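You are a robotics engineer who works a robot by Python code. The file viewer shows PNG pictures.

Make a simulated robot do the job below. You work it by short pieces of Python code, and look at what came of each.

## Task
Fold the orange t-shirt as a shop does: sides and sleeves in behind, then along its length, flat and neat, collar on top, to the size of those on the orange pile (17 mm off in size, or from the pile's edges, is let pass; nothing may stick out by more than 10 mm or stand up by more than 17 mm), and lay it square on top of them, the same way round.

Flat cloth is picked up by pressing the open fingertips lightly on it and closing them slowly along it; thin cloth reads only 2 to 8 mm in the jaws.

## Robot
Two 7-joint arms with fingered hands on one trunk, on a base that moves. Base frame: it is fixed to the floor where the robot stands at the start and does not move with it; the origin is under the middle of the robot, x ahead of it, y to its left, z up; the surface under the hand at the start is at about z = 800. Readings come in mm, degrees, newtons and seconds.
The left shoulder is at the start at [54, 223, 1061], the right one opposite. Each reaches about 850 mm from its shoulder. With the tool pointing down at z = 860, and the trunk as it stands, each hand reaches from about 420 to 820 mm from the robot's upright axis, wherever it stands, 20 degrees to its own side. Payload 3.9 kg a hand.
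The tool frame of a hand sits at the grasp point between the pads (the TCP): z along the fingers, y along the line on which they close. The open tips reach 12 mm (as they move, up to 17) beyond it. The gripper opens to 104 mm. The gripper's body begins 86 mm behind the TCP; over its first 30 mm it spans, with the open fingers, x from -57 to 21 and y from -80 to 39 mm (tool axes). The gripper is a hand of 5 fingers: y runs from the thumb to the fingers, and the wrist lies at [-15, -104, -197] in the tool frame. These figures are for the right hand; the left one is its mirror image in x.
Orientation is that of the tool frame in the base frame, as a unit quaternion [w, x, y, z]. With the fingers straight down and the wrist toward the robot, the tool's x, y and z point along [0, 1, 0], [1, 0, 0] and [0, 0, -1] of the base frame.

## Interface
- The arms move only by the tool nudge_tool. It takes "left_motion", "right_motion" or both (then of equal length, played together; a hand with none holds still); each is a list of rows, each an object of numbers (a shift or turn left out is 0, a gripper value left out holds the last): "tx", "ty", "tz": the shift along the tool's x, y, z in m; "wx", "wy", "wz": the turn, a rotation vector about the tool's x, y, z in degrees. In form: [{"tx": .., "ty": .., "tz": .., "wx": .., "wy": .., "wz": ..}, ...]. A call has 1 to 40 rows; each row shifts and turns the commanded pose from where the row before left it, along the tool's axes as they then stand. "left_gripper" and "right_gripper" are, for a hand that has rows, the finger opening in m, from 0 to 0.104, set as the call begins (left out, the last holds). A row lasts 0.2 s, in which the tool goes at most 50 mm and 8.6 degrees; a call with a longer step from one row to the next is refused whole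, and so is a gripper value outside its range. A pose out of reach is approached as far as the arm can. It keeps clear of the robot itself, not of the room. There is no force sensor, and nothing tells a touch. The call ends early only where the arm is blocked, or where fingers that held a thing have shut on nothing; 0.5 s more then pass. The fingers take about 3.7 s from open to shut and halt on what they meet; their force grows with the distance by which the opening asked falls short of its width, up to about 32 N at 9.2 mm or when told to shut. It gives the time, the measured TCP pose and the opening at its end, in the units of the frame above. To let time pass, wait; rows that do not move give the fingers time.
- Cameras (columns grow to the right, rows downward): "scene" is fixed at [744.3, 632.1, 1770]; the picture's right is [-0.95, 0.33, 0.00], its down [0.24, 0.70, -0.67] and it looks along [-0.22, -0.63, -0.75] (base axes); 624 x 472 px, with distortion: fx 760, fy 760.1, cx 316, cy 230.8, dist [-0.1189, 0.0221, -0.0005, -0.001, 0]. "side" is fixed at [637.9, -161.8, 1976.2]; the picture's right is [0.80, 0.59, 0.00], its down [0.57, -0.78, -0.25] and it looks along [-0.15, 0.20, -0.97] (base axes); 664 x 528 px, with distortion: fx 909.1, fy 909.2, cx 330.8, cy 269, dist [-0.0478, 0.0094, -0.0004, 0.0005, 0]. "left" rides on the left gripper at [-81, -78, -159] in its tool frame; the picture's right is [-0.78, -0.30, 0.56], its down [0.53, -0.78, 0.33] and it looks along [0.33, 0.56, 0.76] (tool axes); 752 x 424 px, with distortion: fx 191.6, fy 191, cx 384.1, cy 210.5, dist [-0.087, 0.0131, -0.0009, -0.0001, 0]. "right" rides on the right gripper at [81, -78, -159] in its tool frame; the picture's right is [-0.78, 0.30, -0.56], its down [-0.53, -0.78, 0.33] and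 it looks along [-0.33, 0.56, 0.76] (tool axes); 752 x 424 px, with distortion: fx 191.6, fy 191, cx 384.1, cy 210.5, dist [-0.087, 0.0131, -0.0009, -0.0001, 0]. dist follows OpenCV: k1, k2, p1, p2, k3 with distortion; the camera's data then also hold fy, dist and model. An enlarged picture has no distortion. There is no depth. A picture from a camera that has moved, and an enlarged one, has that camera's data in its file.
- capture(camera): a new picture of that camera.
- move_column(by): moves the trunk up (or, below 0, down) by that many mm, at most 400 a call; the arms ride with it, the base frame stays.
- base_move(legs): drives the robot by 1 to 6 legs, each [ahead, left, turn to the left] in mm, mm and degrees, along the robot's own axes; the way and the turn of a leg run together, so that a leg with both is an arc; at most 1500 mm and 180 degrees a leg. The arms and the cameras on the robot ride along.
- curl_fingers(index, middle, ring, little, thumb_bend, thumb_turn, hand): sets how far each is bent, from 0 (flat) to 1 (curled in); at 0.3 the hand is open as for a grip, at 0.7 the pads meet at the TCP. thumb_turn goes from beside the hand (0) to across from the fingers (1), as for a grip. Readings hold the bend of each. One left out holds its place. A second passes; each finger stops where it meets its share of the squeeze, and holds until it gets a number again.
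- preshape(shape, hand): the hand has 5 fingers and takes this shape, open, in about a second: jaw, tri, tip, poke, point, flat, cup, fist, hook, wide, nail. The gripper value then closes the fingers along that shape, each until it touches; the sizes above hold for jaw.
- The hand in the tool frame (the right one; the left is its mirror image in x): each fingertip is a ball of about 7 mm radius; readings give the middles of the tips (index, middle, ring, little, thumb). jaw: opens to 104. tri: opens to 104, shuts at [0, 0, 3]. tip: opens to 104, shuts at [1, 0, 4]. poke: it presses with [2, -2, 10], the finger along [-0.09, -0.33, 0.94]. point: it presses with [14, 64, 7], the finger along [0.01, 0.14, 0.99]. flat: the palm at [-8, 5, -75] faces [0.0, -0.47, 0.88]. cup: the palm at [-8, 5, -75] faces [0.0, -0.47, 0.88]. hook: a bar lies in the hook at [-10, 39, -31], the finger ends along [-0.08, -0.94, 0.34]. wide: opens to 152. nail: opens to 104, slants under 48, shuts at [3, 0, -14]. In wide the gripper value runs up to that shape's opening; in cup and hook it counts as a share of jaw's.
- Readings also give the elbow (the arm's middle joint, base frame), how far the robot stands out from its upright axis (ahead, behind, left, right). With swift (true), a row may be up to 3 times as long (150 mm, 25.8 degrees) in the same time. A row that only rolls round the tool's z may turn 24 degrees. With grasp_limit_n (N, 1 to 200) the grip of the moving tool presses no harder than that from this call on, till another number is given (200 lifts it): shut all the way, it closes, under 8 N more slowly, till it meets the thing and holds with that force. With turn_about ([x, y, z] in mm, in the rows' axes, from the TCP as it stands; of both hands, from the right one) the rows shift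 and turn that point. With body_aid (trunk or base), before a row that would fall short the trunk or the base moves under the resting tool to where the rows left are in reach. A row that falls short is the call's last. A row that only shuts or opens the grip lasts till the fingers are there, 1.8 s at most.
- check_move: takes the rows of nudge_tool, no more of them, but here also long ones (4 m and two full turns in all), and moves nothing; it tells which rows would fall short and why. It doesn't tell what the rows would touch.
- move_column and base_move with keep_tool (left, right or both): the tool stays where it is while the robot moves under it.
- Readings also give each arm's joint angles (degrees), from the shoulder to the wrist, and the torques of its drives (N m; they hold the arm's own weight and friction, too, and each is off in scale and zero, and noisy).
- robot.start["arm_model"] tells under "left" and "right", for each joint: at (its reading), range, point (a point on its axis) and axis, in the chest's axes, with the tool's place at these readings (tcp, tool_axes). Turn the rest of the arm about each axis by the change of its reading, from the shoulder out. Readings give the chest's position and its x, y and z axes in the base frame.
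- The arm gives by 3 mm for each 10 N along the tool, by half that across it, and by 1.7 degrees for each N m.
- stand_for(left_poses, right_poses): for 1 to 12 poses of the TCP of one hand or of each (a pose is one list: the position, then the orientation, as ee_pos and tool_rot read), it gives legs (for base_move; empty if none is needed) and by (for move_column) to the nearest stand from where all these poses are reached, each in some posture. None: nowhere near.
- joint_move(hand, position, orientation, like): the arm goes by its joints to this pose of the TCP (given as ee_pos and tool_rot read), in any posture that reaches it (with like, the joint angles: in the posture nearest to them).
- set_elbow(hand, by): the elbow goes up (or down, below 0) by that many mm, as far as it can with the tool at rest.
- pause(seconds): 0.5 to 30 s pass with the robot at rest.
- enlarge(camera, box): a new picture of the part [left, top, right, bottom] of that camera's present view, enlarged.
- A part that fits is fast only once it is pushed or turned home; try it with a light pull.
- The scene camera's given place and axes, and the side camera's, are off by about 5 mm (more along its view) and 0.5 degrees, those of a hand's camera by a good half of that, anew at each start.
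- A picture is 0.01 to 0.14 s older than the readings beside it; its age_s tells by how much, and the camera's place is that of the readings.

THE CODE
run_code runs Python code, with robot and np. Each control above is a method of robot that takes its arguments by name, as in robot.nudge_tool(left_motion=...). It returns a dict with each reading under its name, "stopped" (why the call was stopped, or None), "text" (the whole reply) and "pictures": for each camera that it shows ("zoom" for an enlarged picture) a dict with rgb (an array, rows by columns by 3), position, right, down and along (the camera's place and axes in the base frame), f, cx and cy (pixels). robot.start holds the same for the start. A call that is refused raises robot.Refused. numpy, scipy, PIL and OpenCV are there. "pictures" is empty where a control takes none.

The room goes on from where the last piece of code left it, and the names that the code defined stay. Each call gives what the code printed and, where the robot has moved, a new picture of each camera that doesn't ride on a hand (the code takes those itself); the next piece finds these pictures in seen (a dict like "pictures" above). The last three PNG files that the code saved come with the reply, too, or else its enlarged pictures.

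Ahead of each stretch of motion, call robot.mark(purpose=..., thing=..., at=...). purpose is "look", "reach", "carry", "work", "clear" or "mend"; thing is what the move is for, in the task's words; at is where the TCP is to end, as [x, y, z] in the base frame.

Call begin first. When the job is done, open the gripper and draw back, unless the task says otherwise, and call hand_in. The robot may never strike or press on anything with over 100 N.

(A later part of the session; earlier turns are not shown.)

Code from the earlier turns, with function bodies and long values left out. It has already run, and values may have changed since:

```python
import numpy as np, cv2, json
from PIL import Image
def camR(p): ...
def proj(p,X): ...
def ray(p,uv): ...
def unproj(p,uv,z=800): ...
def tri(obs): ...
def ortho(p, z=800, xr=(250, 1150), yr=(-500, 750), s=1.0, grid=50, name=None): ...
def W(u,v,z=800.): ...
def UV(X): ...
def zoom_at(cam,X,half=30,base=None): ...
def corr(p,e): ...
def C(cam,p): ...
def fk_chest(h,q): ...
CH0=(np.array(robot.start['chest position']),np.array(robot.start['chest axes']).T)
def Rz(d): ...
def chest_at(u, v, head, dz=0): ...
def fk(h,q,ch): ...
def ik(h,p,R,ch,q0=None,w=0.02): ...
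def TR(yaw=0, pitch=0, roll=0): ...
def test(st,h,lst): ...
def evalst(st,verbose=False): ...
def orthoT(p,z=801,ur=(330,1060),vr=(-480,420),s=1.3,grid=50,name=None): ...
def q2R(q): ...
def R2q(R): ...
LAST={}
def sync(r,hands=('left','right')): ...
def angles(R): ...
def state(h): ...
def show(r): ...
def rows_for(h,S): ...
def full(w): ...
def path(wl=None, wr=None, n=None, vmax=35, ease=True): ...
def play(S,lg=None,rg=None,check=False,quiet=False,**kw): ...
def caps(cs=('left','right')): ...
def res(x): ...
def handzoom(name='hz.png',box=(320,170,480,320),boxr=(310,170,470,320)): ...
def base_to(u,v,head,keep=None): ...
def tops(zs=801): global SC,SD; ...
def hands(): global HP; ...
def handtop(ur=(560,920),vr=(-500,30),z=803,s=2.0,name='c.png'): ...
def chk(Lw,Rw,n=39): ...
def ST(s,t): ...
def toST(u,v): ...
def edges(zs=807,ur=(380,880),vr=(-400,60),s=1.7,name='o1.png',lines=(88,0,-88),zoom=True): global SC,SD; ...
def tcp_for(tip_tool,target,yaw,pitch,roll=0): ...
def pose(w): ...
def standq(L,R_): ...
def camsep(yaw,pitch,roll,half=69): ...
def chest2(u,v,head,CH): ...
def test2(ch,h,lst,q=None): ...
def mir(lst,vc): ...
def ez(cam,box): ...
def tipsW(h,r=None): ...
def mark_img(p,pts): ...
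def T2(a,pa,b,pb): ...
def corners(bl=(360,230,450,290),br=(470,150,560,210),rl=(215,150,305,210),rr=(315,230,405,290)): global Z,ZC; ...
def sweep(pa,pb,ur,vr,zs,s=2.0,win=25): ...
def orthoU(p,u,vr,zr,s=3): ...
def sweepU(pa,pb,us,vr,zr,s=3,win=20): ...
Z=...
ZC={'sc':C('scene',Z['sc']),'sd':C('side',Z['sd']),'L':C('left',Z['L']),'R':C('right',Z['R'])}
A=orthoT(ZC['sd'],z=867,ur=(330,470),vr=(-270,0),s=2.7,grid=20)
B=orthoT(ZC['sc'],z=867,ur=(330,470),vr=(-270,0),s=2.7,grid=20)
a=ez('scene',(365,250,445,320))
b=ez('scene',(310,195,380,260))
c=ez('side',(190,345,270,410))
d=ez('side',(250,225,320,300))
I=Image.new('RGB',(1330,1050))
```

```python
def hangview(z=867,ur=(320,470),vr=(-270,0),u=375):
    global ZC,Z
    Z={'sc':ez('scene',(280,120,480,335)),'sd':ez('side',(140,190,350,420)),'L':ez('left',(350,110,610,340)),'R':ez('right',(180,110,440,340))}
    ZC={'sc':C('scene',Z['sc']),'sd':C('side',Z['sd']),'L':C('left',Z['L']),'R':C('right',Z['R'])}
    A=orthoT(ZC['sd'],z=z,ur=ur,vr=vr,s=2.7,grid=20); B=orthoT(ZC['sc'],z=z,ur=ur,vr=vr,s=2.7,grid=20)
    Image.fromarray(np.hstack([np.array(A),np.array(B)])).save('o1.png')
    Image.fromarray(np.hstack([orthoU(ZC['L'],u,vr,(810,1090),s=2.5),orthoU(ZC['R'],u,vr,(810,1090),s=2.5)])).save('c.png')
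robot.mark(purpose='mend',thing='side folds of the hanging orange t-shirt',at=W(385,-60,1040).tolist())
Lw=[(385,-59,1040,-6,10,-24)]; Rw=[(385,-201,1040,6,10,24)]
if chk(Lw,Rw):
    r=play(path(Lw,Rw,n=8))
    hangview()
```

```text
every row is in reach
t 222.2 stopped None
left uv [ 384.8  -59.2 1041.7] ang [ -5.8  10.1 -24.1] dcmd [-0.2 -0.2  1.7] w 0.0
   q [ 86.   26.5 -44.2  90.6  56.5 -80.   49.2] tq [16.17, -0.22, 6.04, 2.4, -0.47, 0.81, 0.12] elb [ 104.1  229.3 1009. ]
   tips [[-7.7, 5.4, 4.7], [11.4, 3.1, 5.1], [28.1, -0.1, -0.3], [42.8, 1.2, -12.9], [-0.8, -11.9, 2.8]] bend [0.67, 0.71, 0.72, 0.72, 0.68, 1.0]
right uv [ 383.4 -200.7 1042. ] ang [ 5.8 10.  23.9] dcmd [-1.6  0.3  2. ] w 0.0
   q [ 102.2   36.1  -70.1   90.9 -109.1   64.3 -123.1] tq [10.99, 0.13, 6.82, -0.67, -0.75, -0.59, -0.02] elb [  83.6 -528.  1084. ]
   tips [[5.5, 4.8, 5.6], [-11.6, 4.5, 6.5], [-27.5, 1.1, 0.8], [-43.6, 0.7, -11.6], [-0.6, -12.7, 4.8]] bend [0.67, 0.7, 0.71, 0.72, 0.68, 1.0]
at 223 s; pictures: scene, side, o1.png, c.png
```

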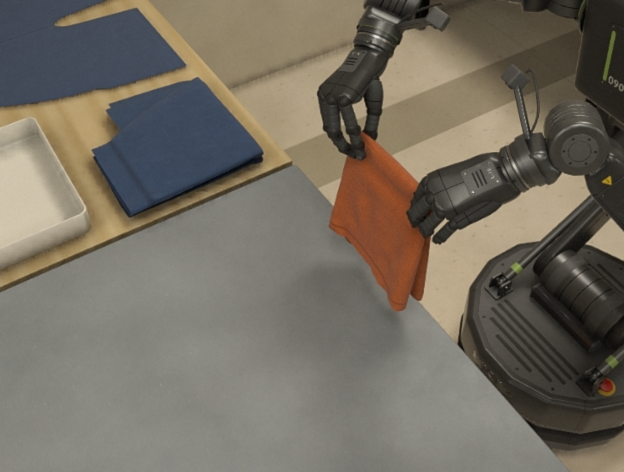

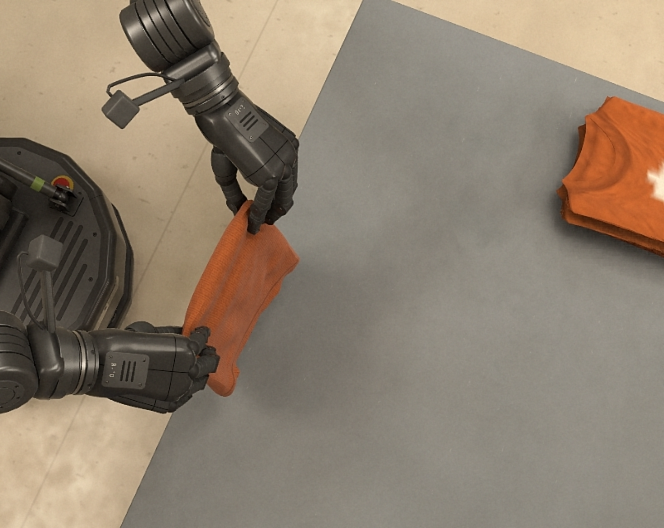

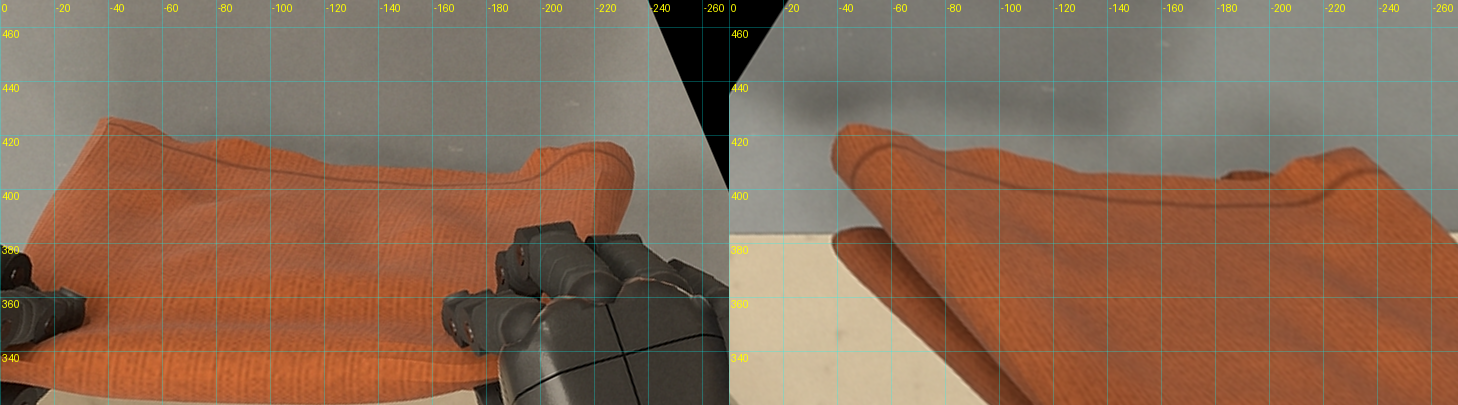

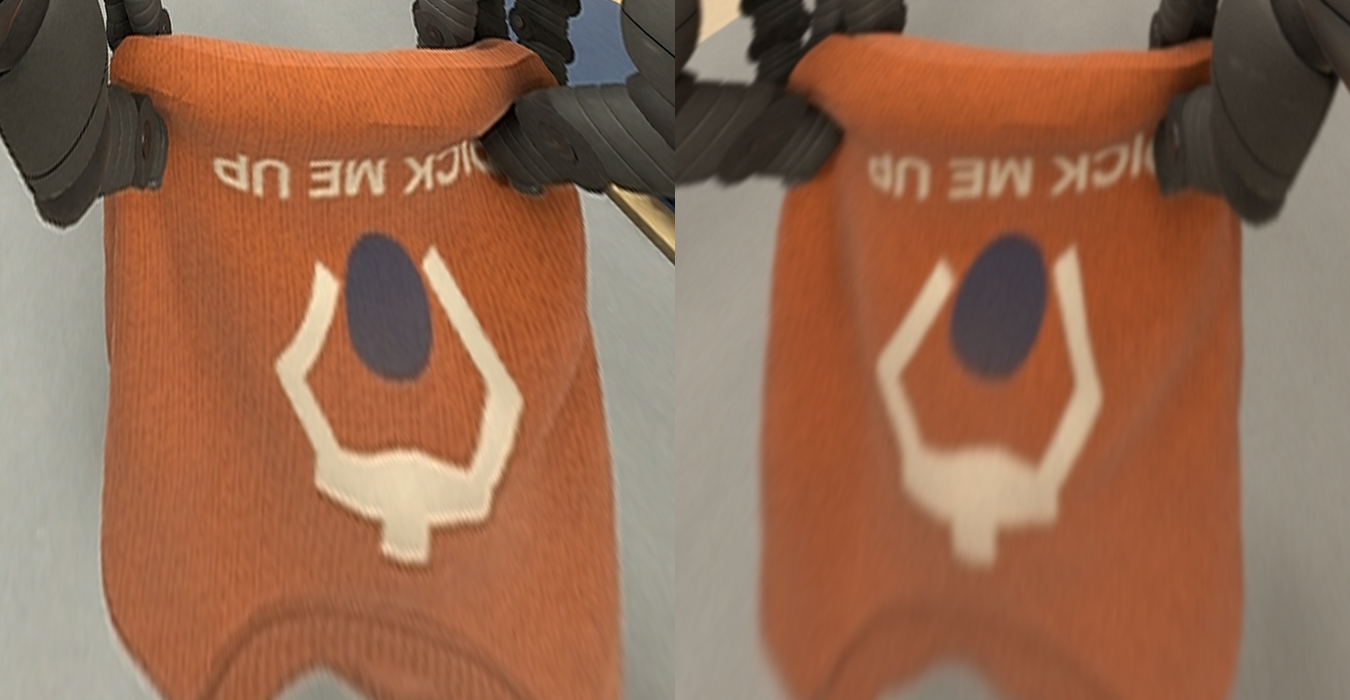

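```python
Lw=[(385,-58,1040,-3,7,-38)]; Rw=[(385,-202,1040,3,7,38)]
if chk(Lw,Rw):
    r=play(path(Lw,Rw,n=7))
    hangview(u=360)
    I=Image.new('RGB',(1504,960))
    for k,o in(('sc',(0,0)),('sd',(752,0)),('L',(0,530)),('R',(752,530))): I.paste(Image.fromarray(Z[k]['rgb']),o)
    I.save('z.png')
```

```text
every row is in reach
t 224.4 stopped None
left uv [ 384.6  -58.9 1042.4] ang [ -3.2   7.2 -38.1] dcmd [-0.4 -0.9  2.4] w 0.0
   q [ 80.2  27.7 -37.7  90.4  62.  -74.6  52.6] tq [15.94, 1.27, 5.72, 2.77, -0.4, 0.89, 0.11] elb [ 93.6 236.9 982. ]
   tips [[-7.7, 5.4, 4.7], [11.9, 2.8, 4.4], [28.1, -0.1, -0.3], [42.8, 1.2, -12.9], [-0.8, -11.9, 2.8]] bend [0.67, 0.71, 0.72, 0.72, 0.68, 1.0]
right uv [ 383.7 -201.6 1042.6] ang [ 3.   6.8 38. ] dcmd [-1.3  0.4  2.6] w 0.0
   q [  96.7   39.2  -65.6   90.5 -103.    57.6 -120.3] tq [10.92, 0.44, 7.14, -0.57, -0.41, -0.72, -0.13] elb [  73.9 -543.2 1060. ]
   tips [[5.5, 4.8, 5.6], [-11.6, 4.5, 6.5], [-27.5, 1.1, 0.8], [-43.6, 0.7, -11.6], [-0.6, -12.7, 4.8]] bend [0.67, 0.7, 0.71, 0.72, 0.68, 1.0]
at 227 s; pictures: scene, side, o1.png, c.png, z.png
```

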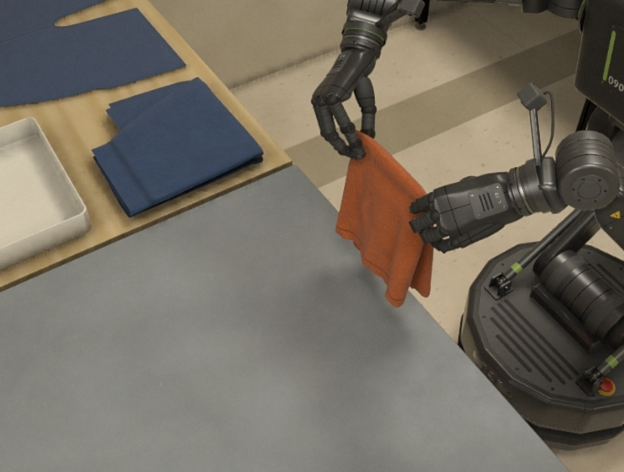

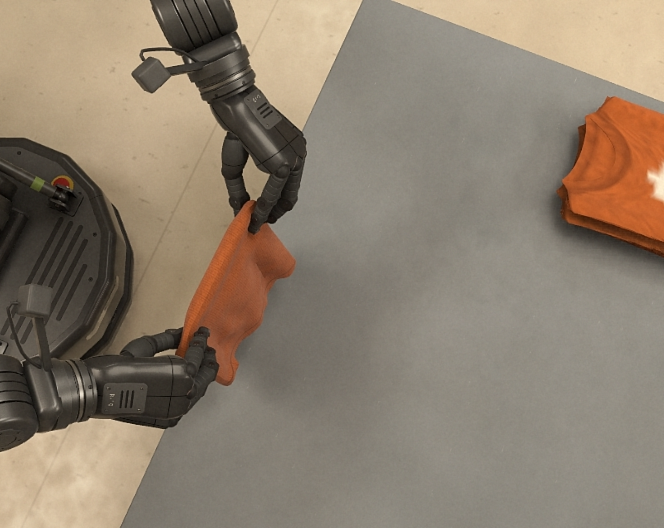

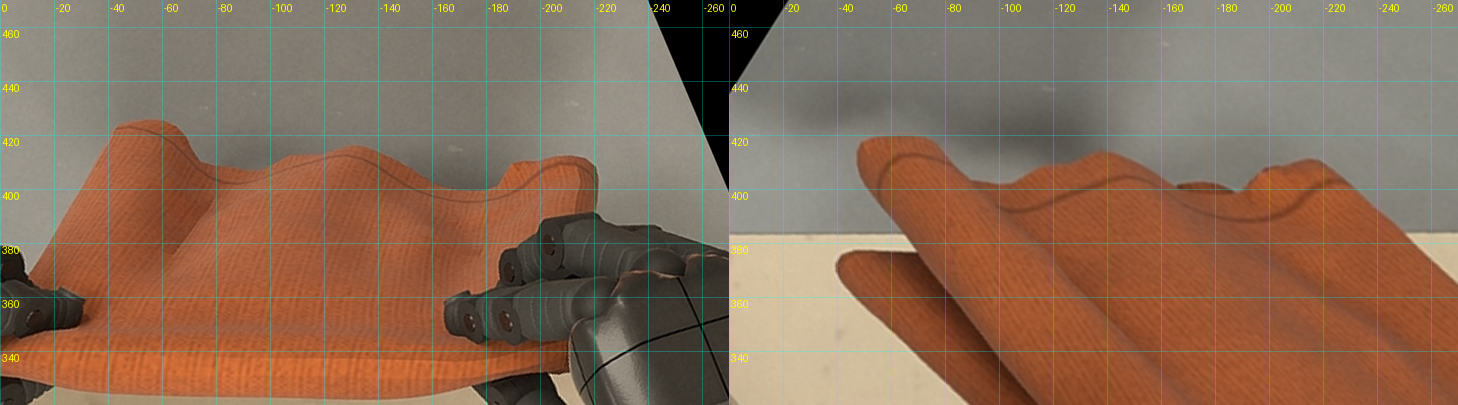

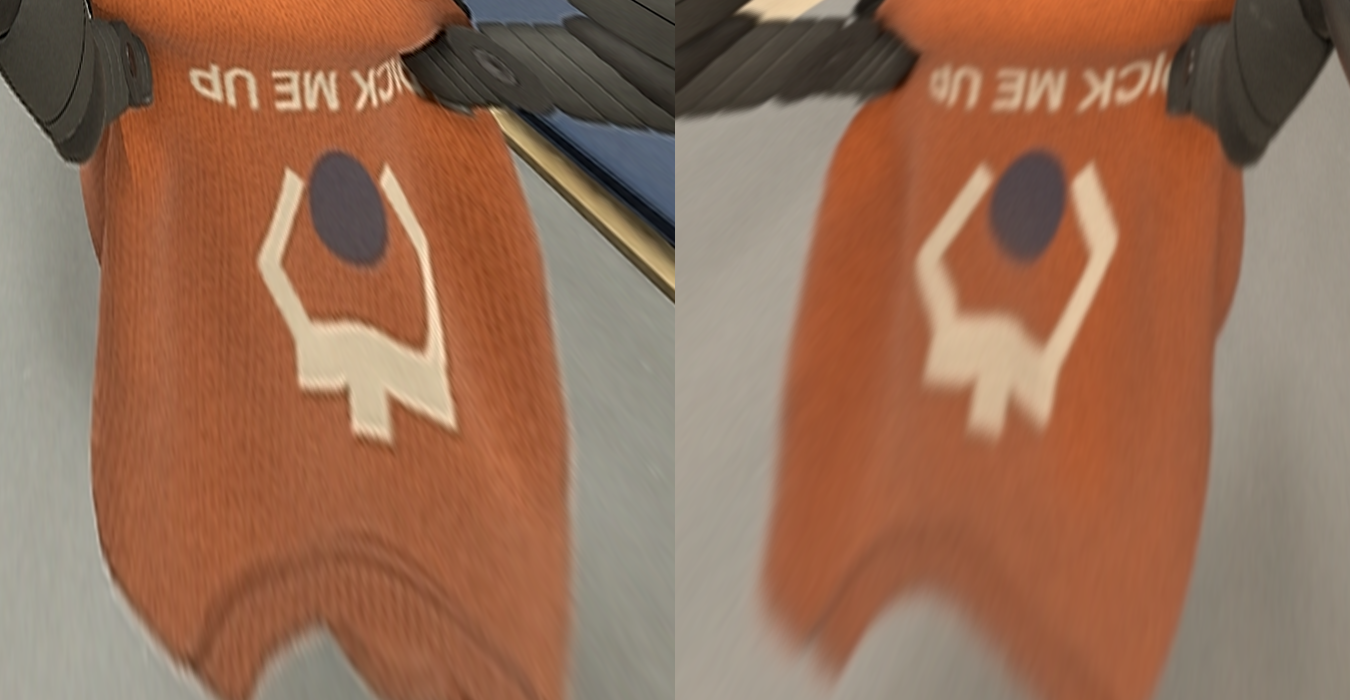

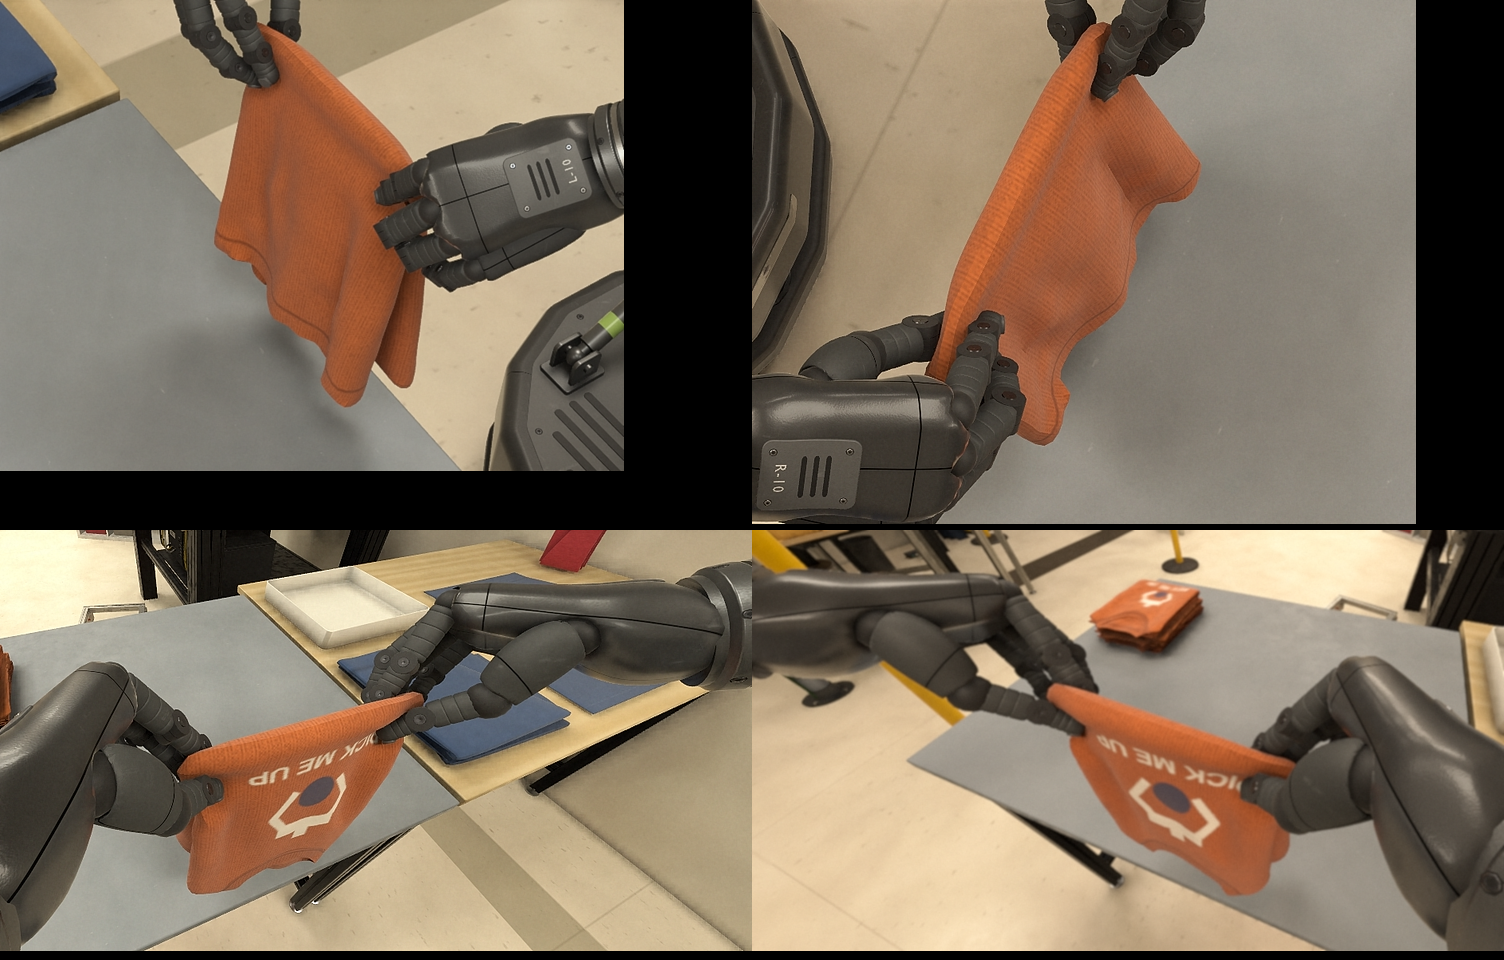

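```python
Z['L']=ez('left',(400,220,540,320)); Z['R']=ez('right',(250,220,390,320)); ZC['L']=C('left',Z['L']); ZC['R']=C('right',Z['R'])
Image.fromarray(np.hstack([Z['L']['rgb'],Z['R']['rgb']])).save('z.png')
print(UV(ZC['L']['position']),UV(ZC['R']['position']))
la=C('left',ez('left',(380,200,600,330))); ra=C('right',ez('right',(200,200,420,330)))
U_,Q=sweepU(la,ra,np.arange(320,420,1.0),(-230,-30),(840,1030),win=24)
print('z',(1030-np.arange(570)[20::60]/3).round()); print('v',(-30-np.arange(600)[45::57]/3).round()); print(U_[20::60,45::57].astype(int)); print(np.round(Q[20::60,45::57],1))
```

```text
[ 288.8  -18.2 1207.6] [ 287.9 -239.9 1207. ]
z [1023. 1003.  983.  963.  943.  923.  903.  883.  863.  843.]
v [ -45.  -64.  -83. -102. -121. -140. -159. -178. -197. -216.]
[[399 325 348 369 368 370 376 370 367 401]
 [369 340 404 359 381 391 361 363 387 389]
 [395 321 321 357 358 360 417 395 352 408]
 [364 320 324 355 355 379 380 397 402 418]
 [363 324 418 324 378 353 381 375 408 357]
 [362 419 329 326 370 385 393 353 368 356]
 [362 418 329 329 329 388 388 338 325 355]
 [361 332 353 351 332 396 401 348 324 354]
 [338 334 334 334 334 361 349 413 416 419]
 [339 339 339 340 337 337 340 340 418 340]]
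[[0.2 0.4 0.3 0.6 0.5 0.7 0.5 0.6 0.3 0.2]
 [0.4 0.2 0.2 0.6 0.6 0.4 0.6 0.6 0.2 0.3]
 [0.5 0.4 0.4 0.7 0.7 0.5 0.3 0.7 0.3 0.4]
 [0.7 0.3 0.4 0.6 0.7 0.6 0.5 0.3 0.4 0.4]
 [0.6 0.4 0.3 0.5 0.7 0.7 0.5 0.3 0.4 0.7]
 [0.6 0.3 0.3 0.4 0.4 0.3 0.3 0.3 0.3 0.8]
 [0.6 0.4 0.6 0.6 0.4 0.6 0.7 0.3 0.5 0.5]
 [0.5 0.3 0.5 0.7 0.6 0.4 0.5 0.5 0.3 0.5]
 [0.5 0.4 0.6 0.5 0.7 0.3 0.4 0.3 0.5 0.2]
 [0.8 0.8 0.6 0.5 0.6 0.6 0.6 0.5 0.5 0.4]]
at 228 s; pictures: z.png
```

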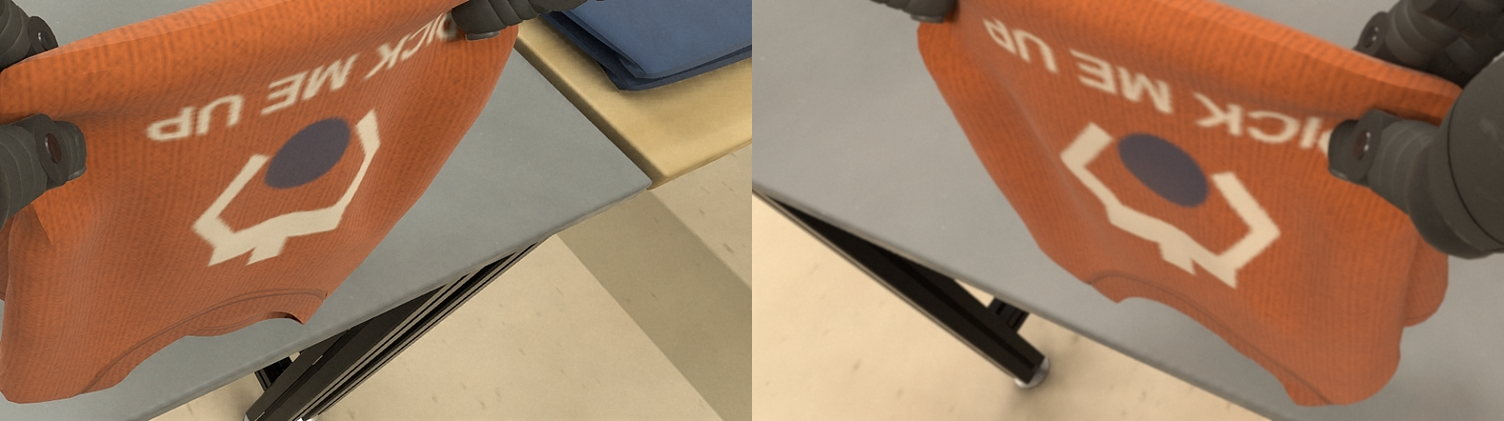

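```python
for n,a,b in[('Lsh',(8,398),(288,248)),('Lneck',(117,385),(365,302)),('Rneck',(303,323),(548,404))]:
    print(n,T2(ZC['L'],a,ZC['R'],b))
for z in(865,875,885):
    print(z,'L edge',UV(unproj(ZC['L'],(0,385),z)),'R edge',UV(unproj(ZC['R'],(645,368),z)),'R hem',UV(unproj(ZC['R'],(694,300),z)))
```

```text
Lsh (array([359. , -40.1, 868.4]), array([1. , 3.4]), array([ 1.5, -2.8]))
Lneck (array([350.3, -85.1, 863.3]), array([-0.5, -1.3]), array([-0.7,  1.2]))
Rneck (array([ 344.3, -177. ,  855.1]), array([-0.1, -0.2]), array([-0.2,  0.3]))
865 L edge [366.7 -38.9 865. ] R edge [ 369. -211.  865.] R hem [ 402.1 -221.9  865. ]
875 L edge [364.4 -38.3 875. ] R edge [ 366.6 -211.9  875. ] R hem [ 398.8 -222.4  875. ]
885 L edge [362.1 -37.7 885. ] R edge [ 364.2 -212.7  885. ] R hem [ 395.4 -223.   885. ]
at 228 s; pictures: none, as the robot has not moved
```

```python
def base_now():
    x,y,hd=LAST['r']['robot x, y, heading']; p=UV(np.array([x,y,0.])); return p[0],p[1],hd-13.2
def carry_pose(w,st):
    b=base_now(); d=Rz(b[2]-st[2])@np.array([w[0]-st[0],w[1]-st[1],0.]); return (b[0]+d[0],b[1]+d[1],w[2],w[3]+b[2]-st[2],w[4],w[5])
STD=(180,128,5)
Lc=carry_pose((635,324,1038,-3,10,-37),STD); Rc=carry_pose((635,180,1038,3,10,37),STD); print(np.round(Lc),np.round(Rc))
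seq=[(635,180,1038,3,10,37),(745,180,1005,3,8,36),(808,181,952,6,2,30),(850,182,912,10,-3,20),(884,183,892,12,-8,12)]
ch=chest2(*STD,CH0)
test2(ch,'right',seq); test2(ch,'left',mir(seq,252))
chk([Lc],[Rc])
```

```text
[ 224.   26. 1038.   -8.   10.  -37.] [ 212. -117. 1038.   -2.   10.   37.]
right (635, 180, 1038, 3, 10, 37) err 0.0 [  97.   35.  -65.  129. -126.   79.  -77.] elbow [ 545. -239. 1060.]
right (745, 180, 1005, 3, 8, 36) err 0.0 [  93.   33.  -68.  107. -126.   66.  -93.] elbow [ 549. -229. 1039.]
right (808, 181, 952, 6, 2, 30) err 0.0 [  92.   27.  -70.   88. -118.   62. -110.] elbow [ 563. -194. 1031.]
right (850, 182, 912, 10, -3, 20) err 0.0 [  93.   17.  -73.   67. -113.   65. -128.] elbow [ 577. -140. 1037.]
right (884, 183, 892, 12, -8, 12) err 0.0 [  96.    5.  -74.   42. -109.   68. -146.] elbow [ 581.  -68. 1053.]
left (635, 324, 1038, -3, 10, -37) err 0.0 [ 63.  52. -21. 123.  78. -77.  56.] elbow [368. 625. 956.]
left (745, 324, 1005, -3, 8, -36) err 0.0 [ 69.  41. -30. 101.  71. -74.  43.] elbow [425. 580. 949.]
left (808, 323, 952, -6, 2, -30) err 0.0 [ 75.  32. -37.  81.  69. -75.  30.] elbow [465. 540. 959.]
left (850, 322, 912, -10, -3, -20) err 0.0 [ 82.  23. -44.  62.  65. -77.  18.] elbow [500. 497. 985.]
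left (884, 321, 892, -12, -8, -12) err 0.0 [ 90.  13. -49.  39.  62. -76.   5.] elbow [ 529.  439. 1024.]
every row is in reach
at 228 s; pictures: scene, side
```

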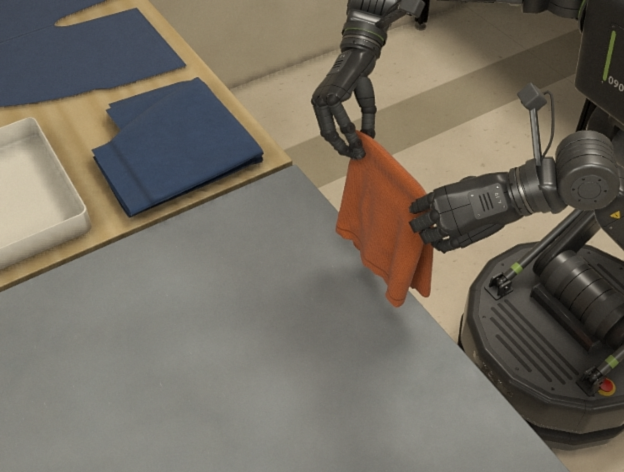

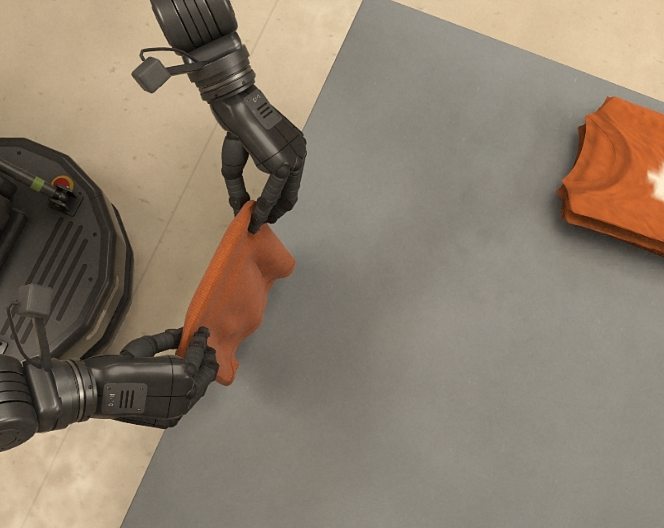

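```python
robot.mark(purpose='carry',thing='folded orange t-shirt to the orange pile',at=W(884,321,892).tolist())
r=play(path([Lc],[Rc],vmax=20),quiet=True)
if not r['stopped']:
    r=base_to(*STD); print(base_now())
    hands()
```

```text
t 234.4 stopped None
left uv [ 616.2  351.5 1040.6] ang [ -2.5  10.3 -37. ] dcmd [0. 0. 0.] w 0.0
   q [ 63.9  53.4 -21.6 124.2  78.6 -76.1  57. ] tq [9.86, 3.99, 5.06, 0.31, -0.49, 0.93, 0.08] elb [347.7 654.9 961. ]
   tips [[-6.2, 6.6, 5.7], [12.3, 2.6, 4.5], [28.1, -0.1, -0.3], [42.8, 1.2, -12.9], [-0.9, -11.1, 3.8]] bend [0.67, 0.71, 0.72, 0.72, 0.69, 1.0]
right uv [ 616.6  207.7 1041.1] ang [ 3.9 10.1 36.9] dcmd [0. 0. 0.] w 0.0
   q [ 100.    36.6  -67.3  129.3 -124.8   77.6  -75.6] tq [7.73, -0.05, 5.74, -2.09, -1.16, -0.34, -0.17] elb [ 531.5 -217.1 1075. ]
   tips [[5.5, 4.8, 5.6], [-11.6, 4.5, 6.5], [-27.5, 1.1, 0.8], [-43.6, 0.7, -11.6], [-0.6, -12.7, 4.8]] bend [0.67, 0.7, 0.71, 0.72, 0.68, 1.0]
base [126.1, 190.2, 18.8] chest [141.2, 191.7, 1066.8] moved {'left': array([391.8, 325.1,   2.6,   5.5,   0.3,  -0. ]), 'right': array([404.7, 324.8,   3.1,   5.9,   0.1,  -0.1])}
(np.float64(166.20063514735222), np.float64(156.3796626055214), 5.600000000000001)
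at 236 s; pictures: scene, side, h.png
```

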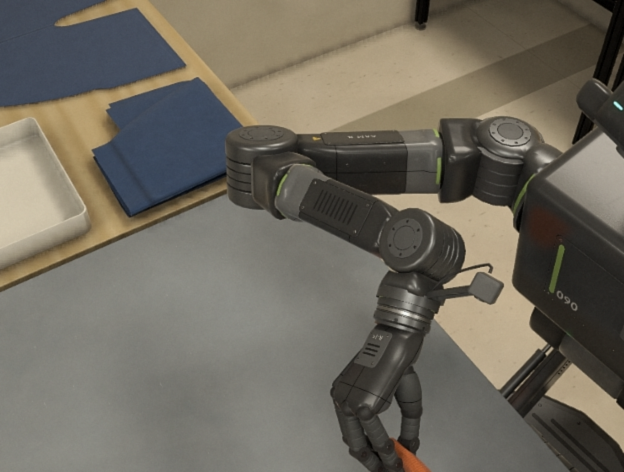

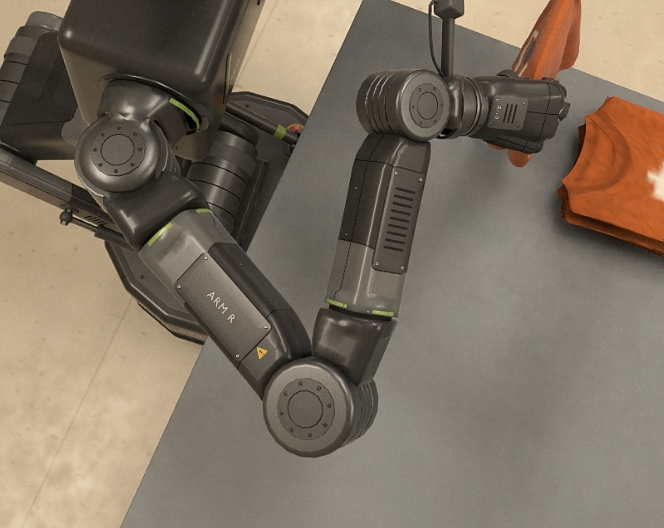

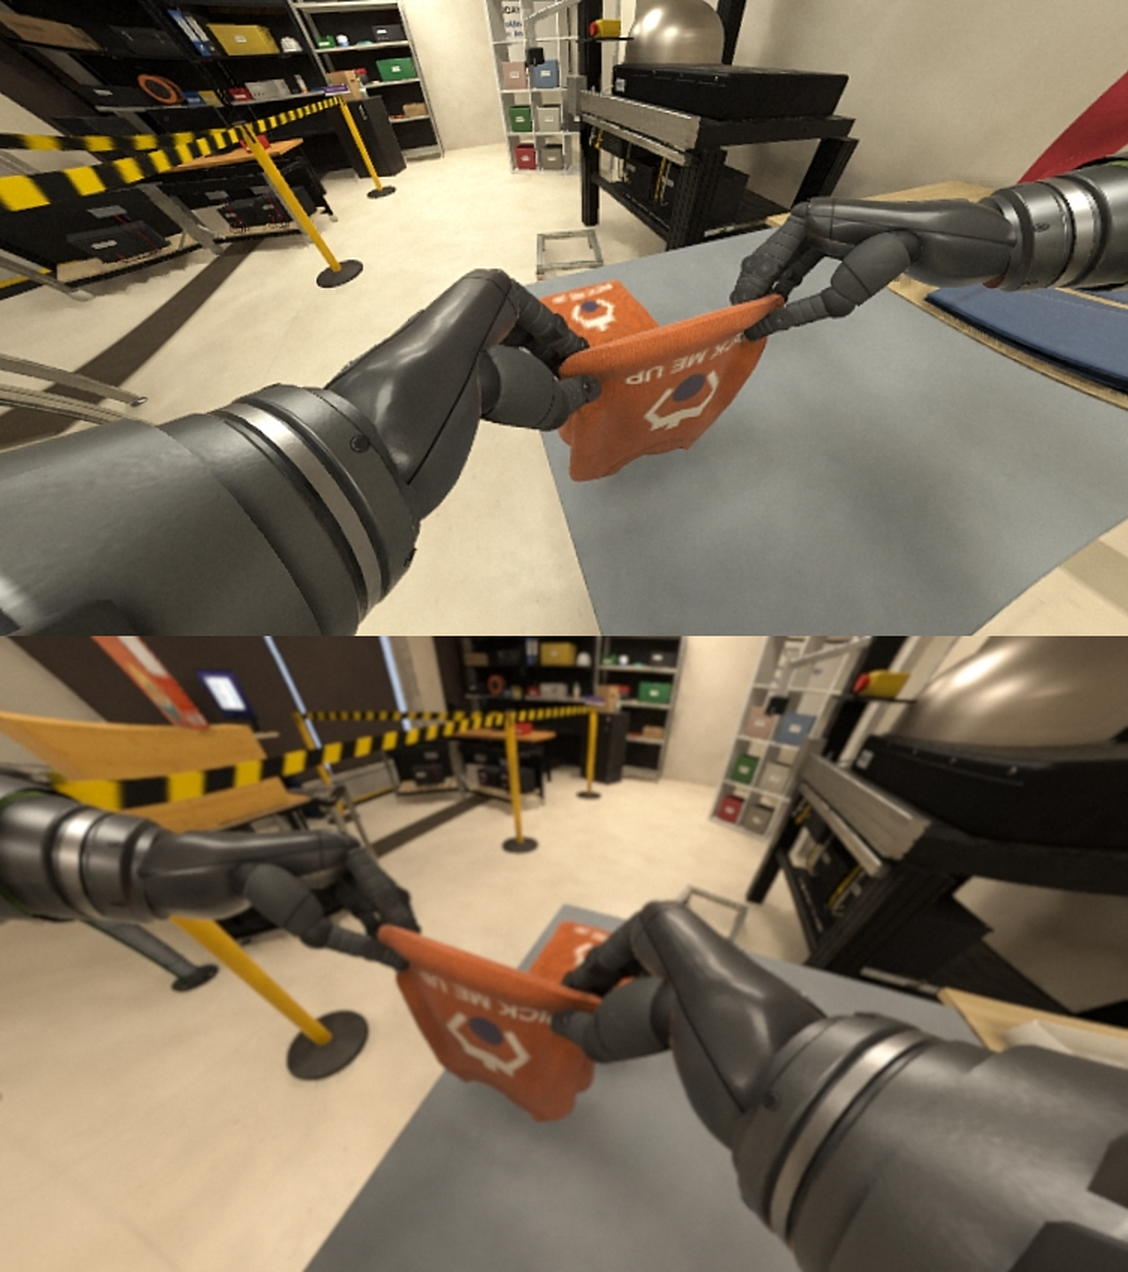

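```python
Z={'sd':ez('side',(480,0,664,270)),'L':ez('left',(340,170,460,240)),'R':ez('right',(335,170,425,240)),'L2':ez('left',(360,200,540,330)),'R2':ez('right',(250,190,420,330))}
ZC={k:C({'s':'side','L':'left','R':'right'}[k[0]],Z[k]) for k in Z}
A=orthoT(ZC['sd'],z=853,ur=(560,940),vr=(130,390),s=2,grid=20); B=orthoT(ZC['L'],z=853,ur=(560,940),vr=(130,390),s=2,grid=20); D=orthoT(ZC['R'],z=853,ur=(560,940),vr=(130,390),s=2,grid=20)
Image.fromarray(np.hstack([np.array(A),np.array(B),np.array(D)])).save('o1.png')
Image.fromarray(np.vstack([np.hstack([Z['L']['rgb'],Z['R']['rgb']]),np.hstack([Z['L2']['rgb'],Z['R2']['rgb']])])).save('z.png')
Image.fromarray(Z['sd']['rgb']).save('c.png')
```

```text
at 236 s; pictures: o1.png, z.png, c.png
```

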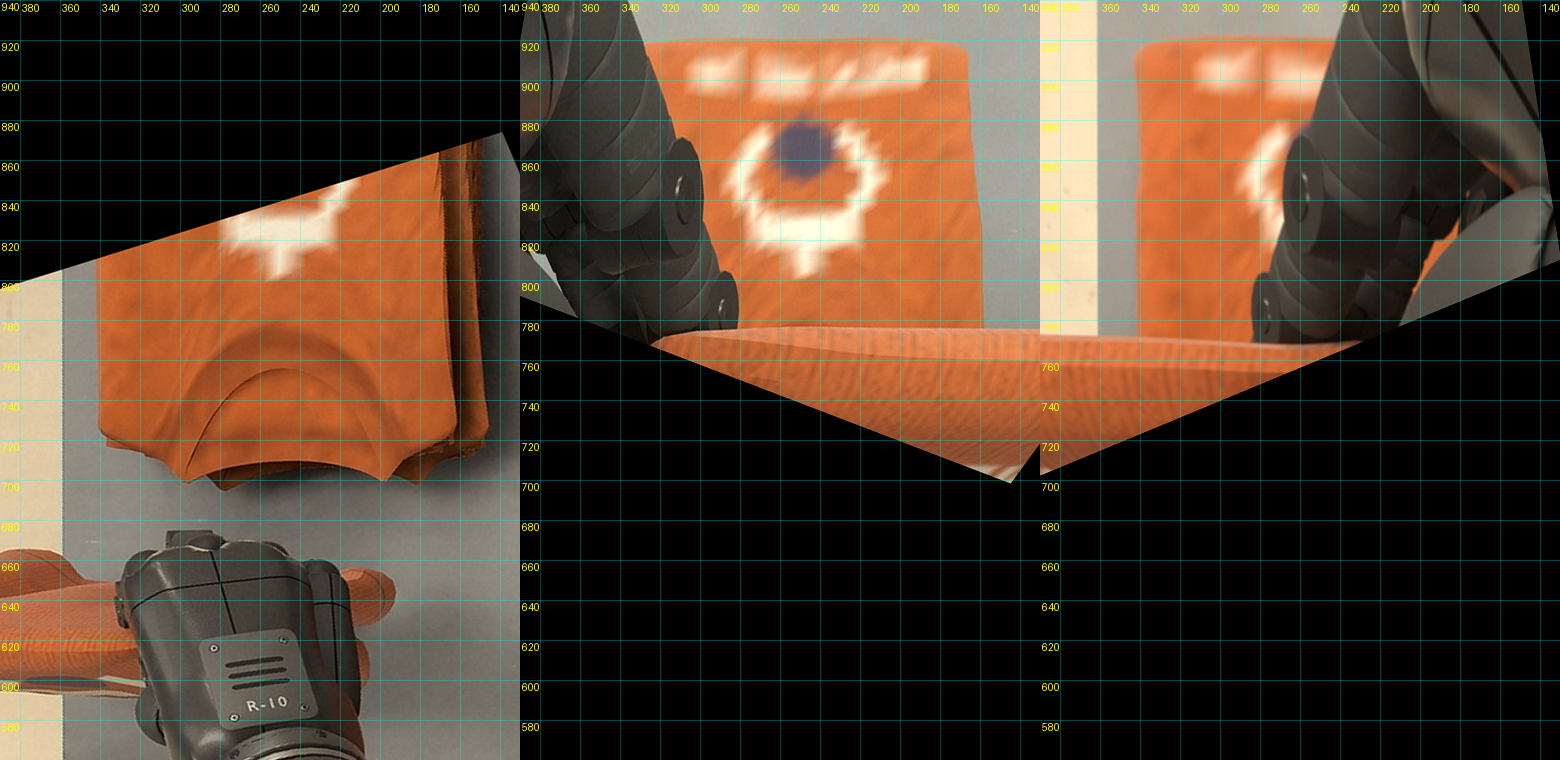

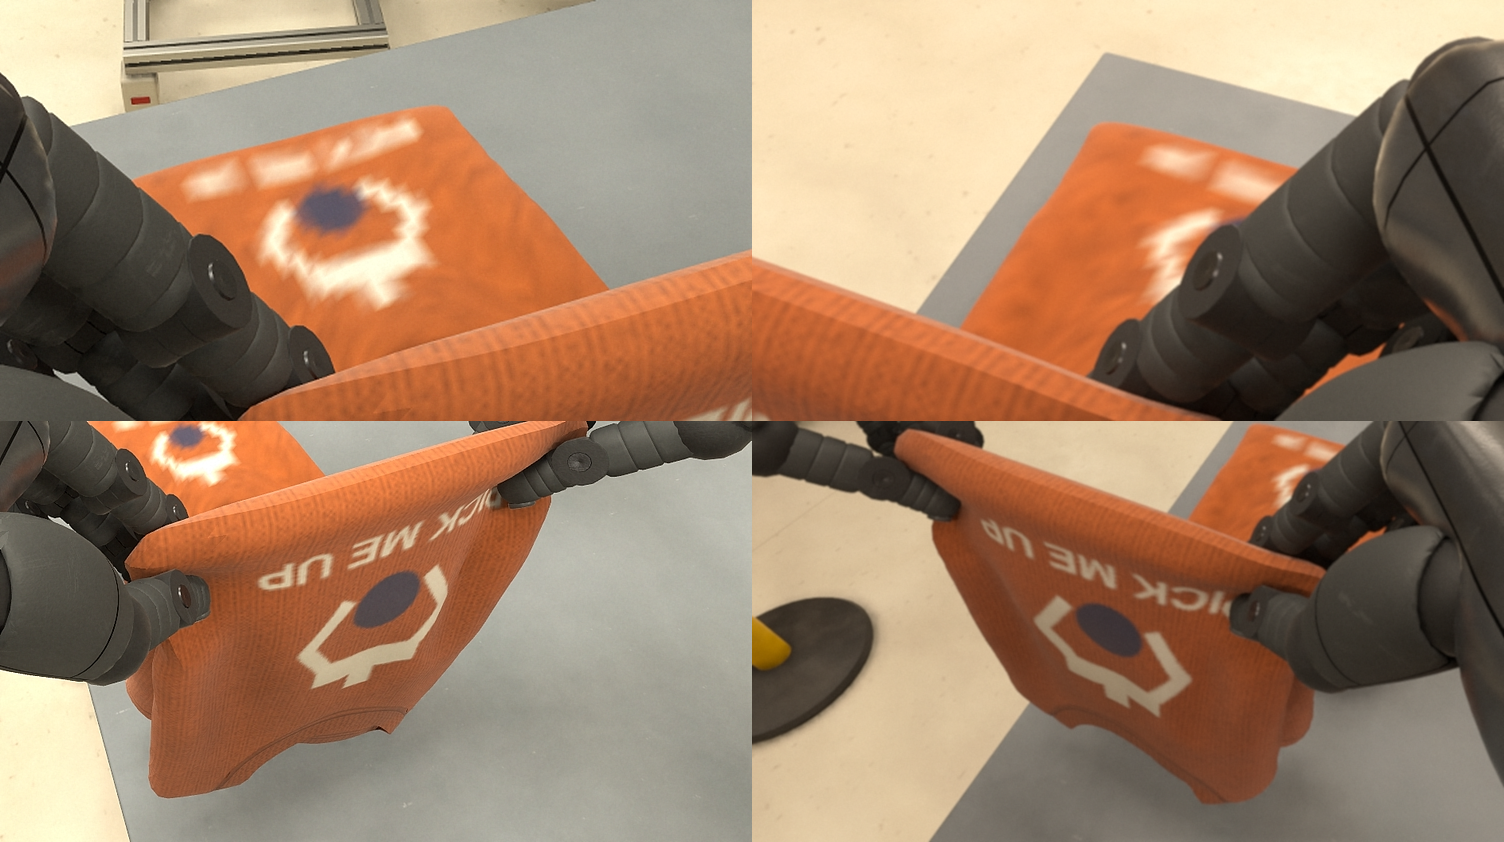

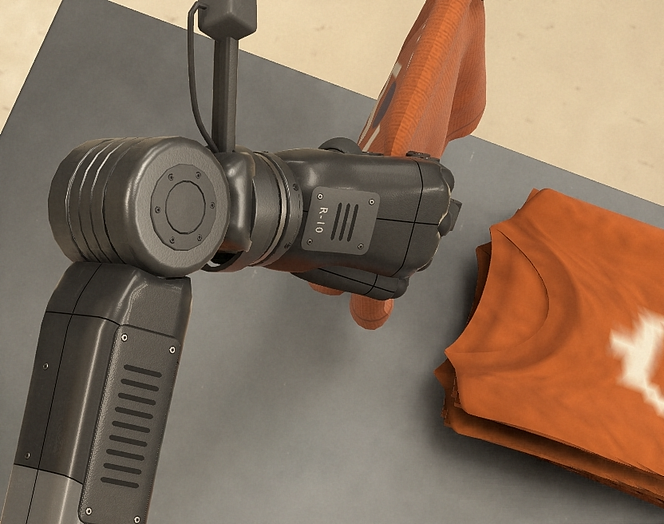

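```python
Rw=[(665,180.5,1018,3,9,37),(700,180.5,1008,3,8,37),(749,180.5,1004,3,7,37),(797,180.5,958,4,2,34),(838,181,916,6,-3,28)]
Lw=mir(Rw,252.5)
ok=chk(Lw+[(876,323,892,-9,-7,-16),(905,323,896,-10,4,-12)],Rw+[(876,182,892,9,-7,16),(905,182,896,10,4,12)])
def pileview(z=872,ur=(660,960),vr=(130,380),s=2.2,bl=(340,150,600,400),br=(170,150,430,400)):
    global Z,ZC
    Z={'sd':ez('side',(520,50,664,280)),'L':ez('left',bl),'R':ez('right',br)}
    ZC={k:C({'s':'side','L':'left','R':'right'}[k[0]],Z[k]) for k in Z}
    Image.fromarray(np.hstack([np.array(orthoT(ZC[k],z=z,ur=ur,vr=vr,s=s,grid=20)) for k in('L','sd','R')])).save('o1.png')
    Image.fromarray(np.hstack([Z['L']['rgb'],Z['R']['rgb']])).save('z.png')
    Image.fromarray(Z['sd']['rgb']).save('c.png')
if ok:
    r=play(path(Lw[:3],Rw[:3],vmax=14))
    pileview(z=858)
```

```text
every row is in reach
t 239.2 stopped None
left uv [ 751.   324.2 1002.6] ang [ -3.2   6.9 -36.8] dcmd [ 2.  -0.3 -1.4] w 0.0
   q [ 72.3  35.9 -34.1  96.4  69.8 -73.3  44. ] tq [15.24, 1.7, 5.82, 3.07, -0.31, 0.95, 0.08] elb [429.3 586.5 955. ]
   tips [[-6.2, 6.6, 5.7], [12.3, 2.6, 4.5], [28.1, -0.1, -0.3], [42.8, 1.2, -12.9], [-0.9, -11.1, 3.8]] bend [0.67, 0.71, 0.72, 0.72, 0.69, 1.0]
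right uv [ 750.7  180.6 1002.3] ang [ 3.   7.1 36.9] dcmd [ 1.7  0.1 -1.7] w 0.0
   q [  93.8   38.2  -69.2  105.7 -121.1   61.3  -96.6] tq [9.49, 0.56, 7.3, 0.16, -0.9, -0.57, -0.03] elb [ 527.7 -224.4 1045. ]
   tips [[5.5, 4.8, 5.6], [-11.6, 4.5, 6.5], [-27.5, 1.1, 0.8], [-43.6, 0.7, -11.6], [-0.6, -12.7, 4.8]] bend [0.67, 0.7, 0.71, 0.72, 0.68, 1.0]
at 239 s; pictures: scene, side, o1.png, z.png, c.png
```

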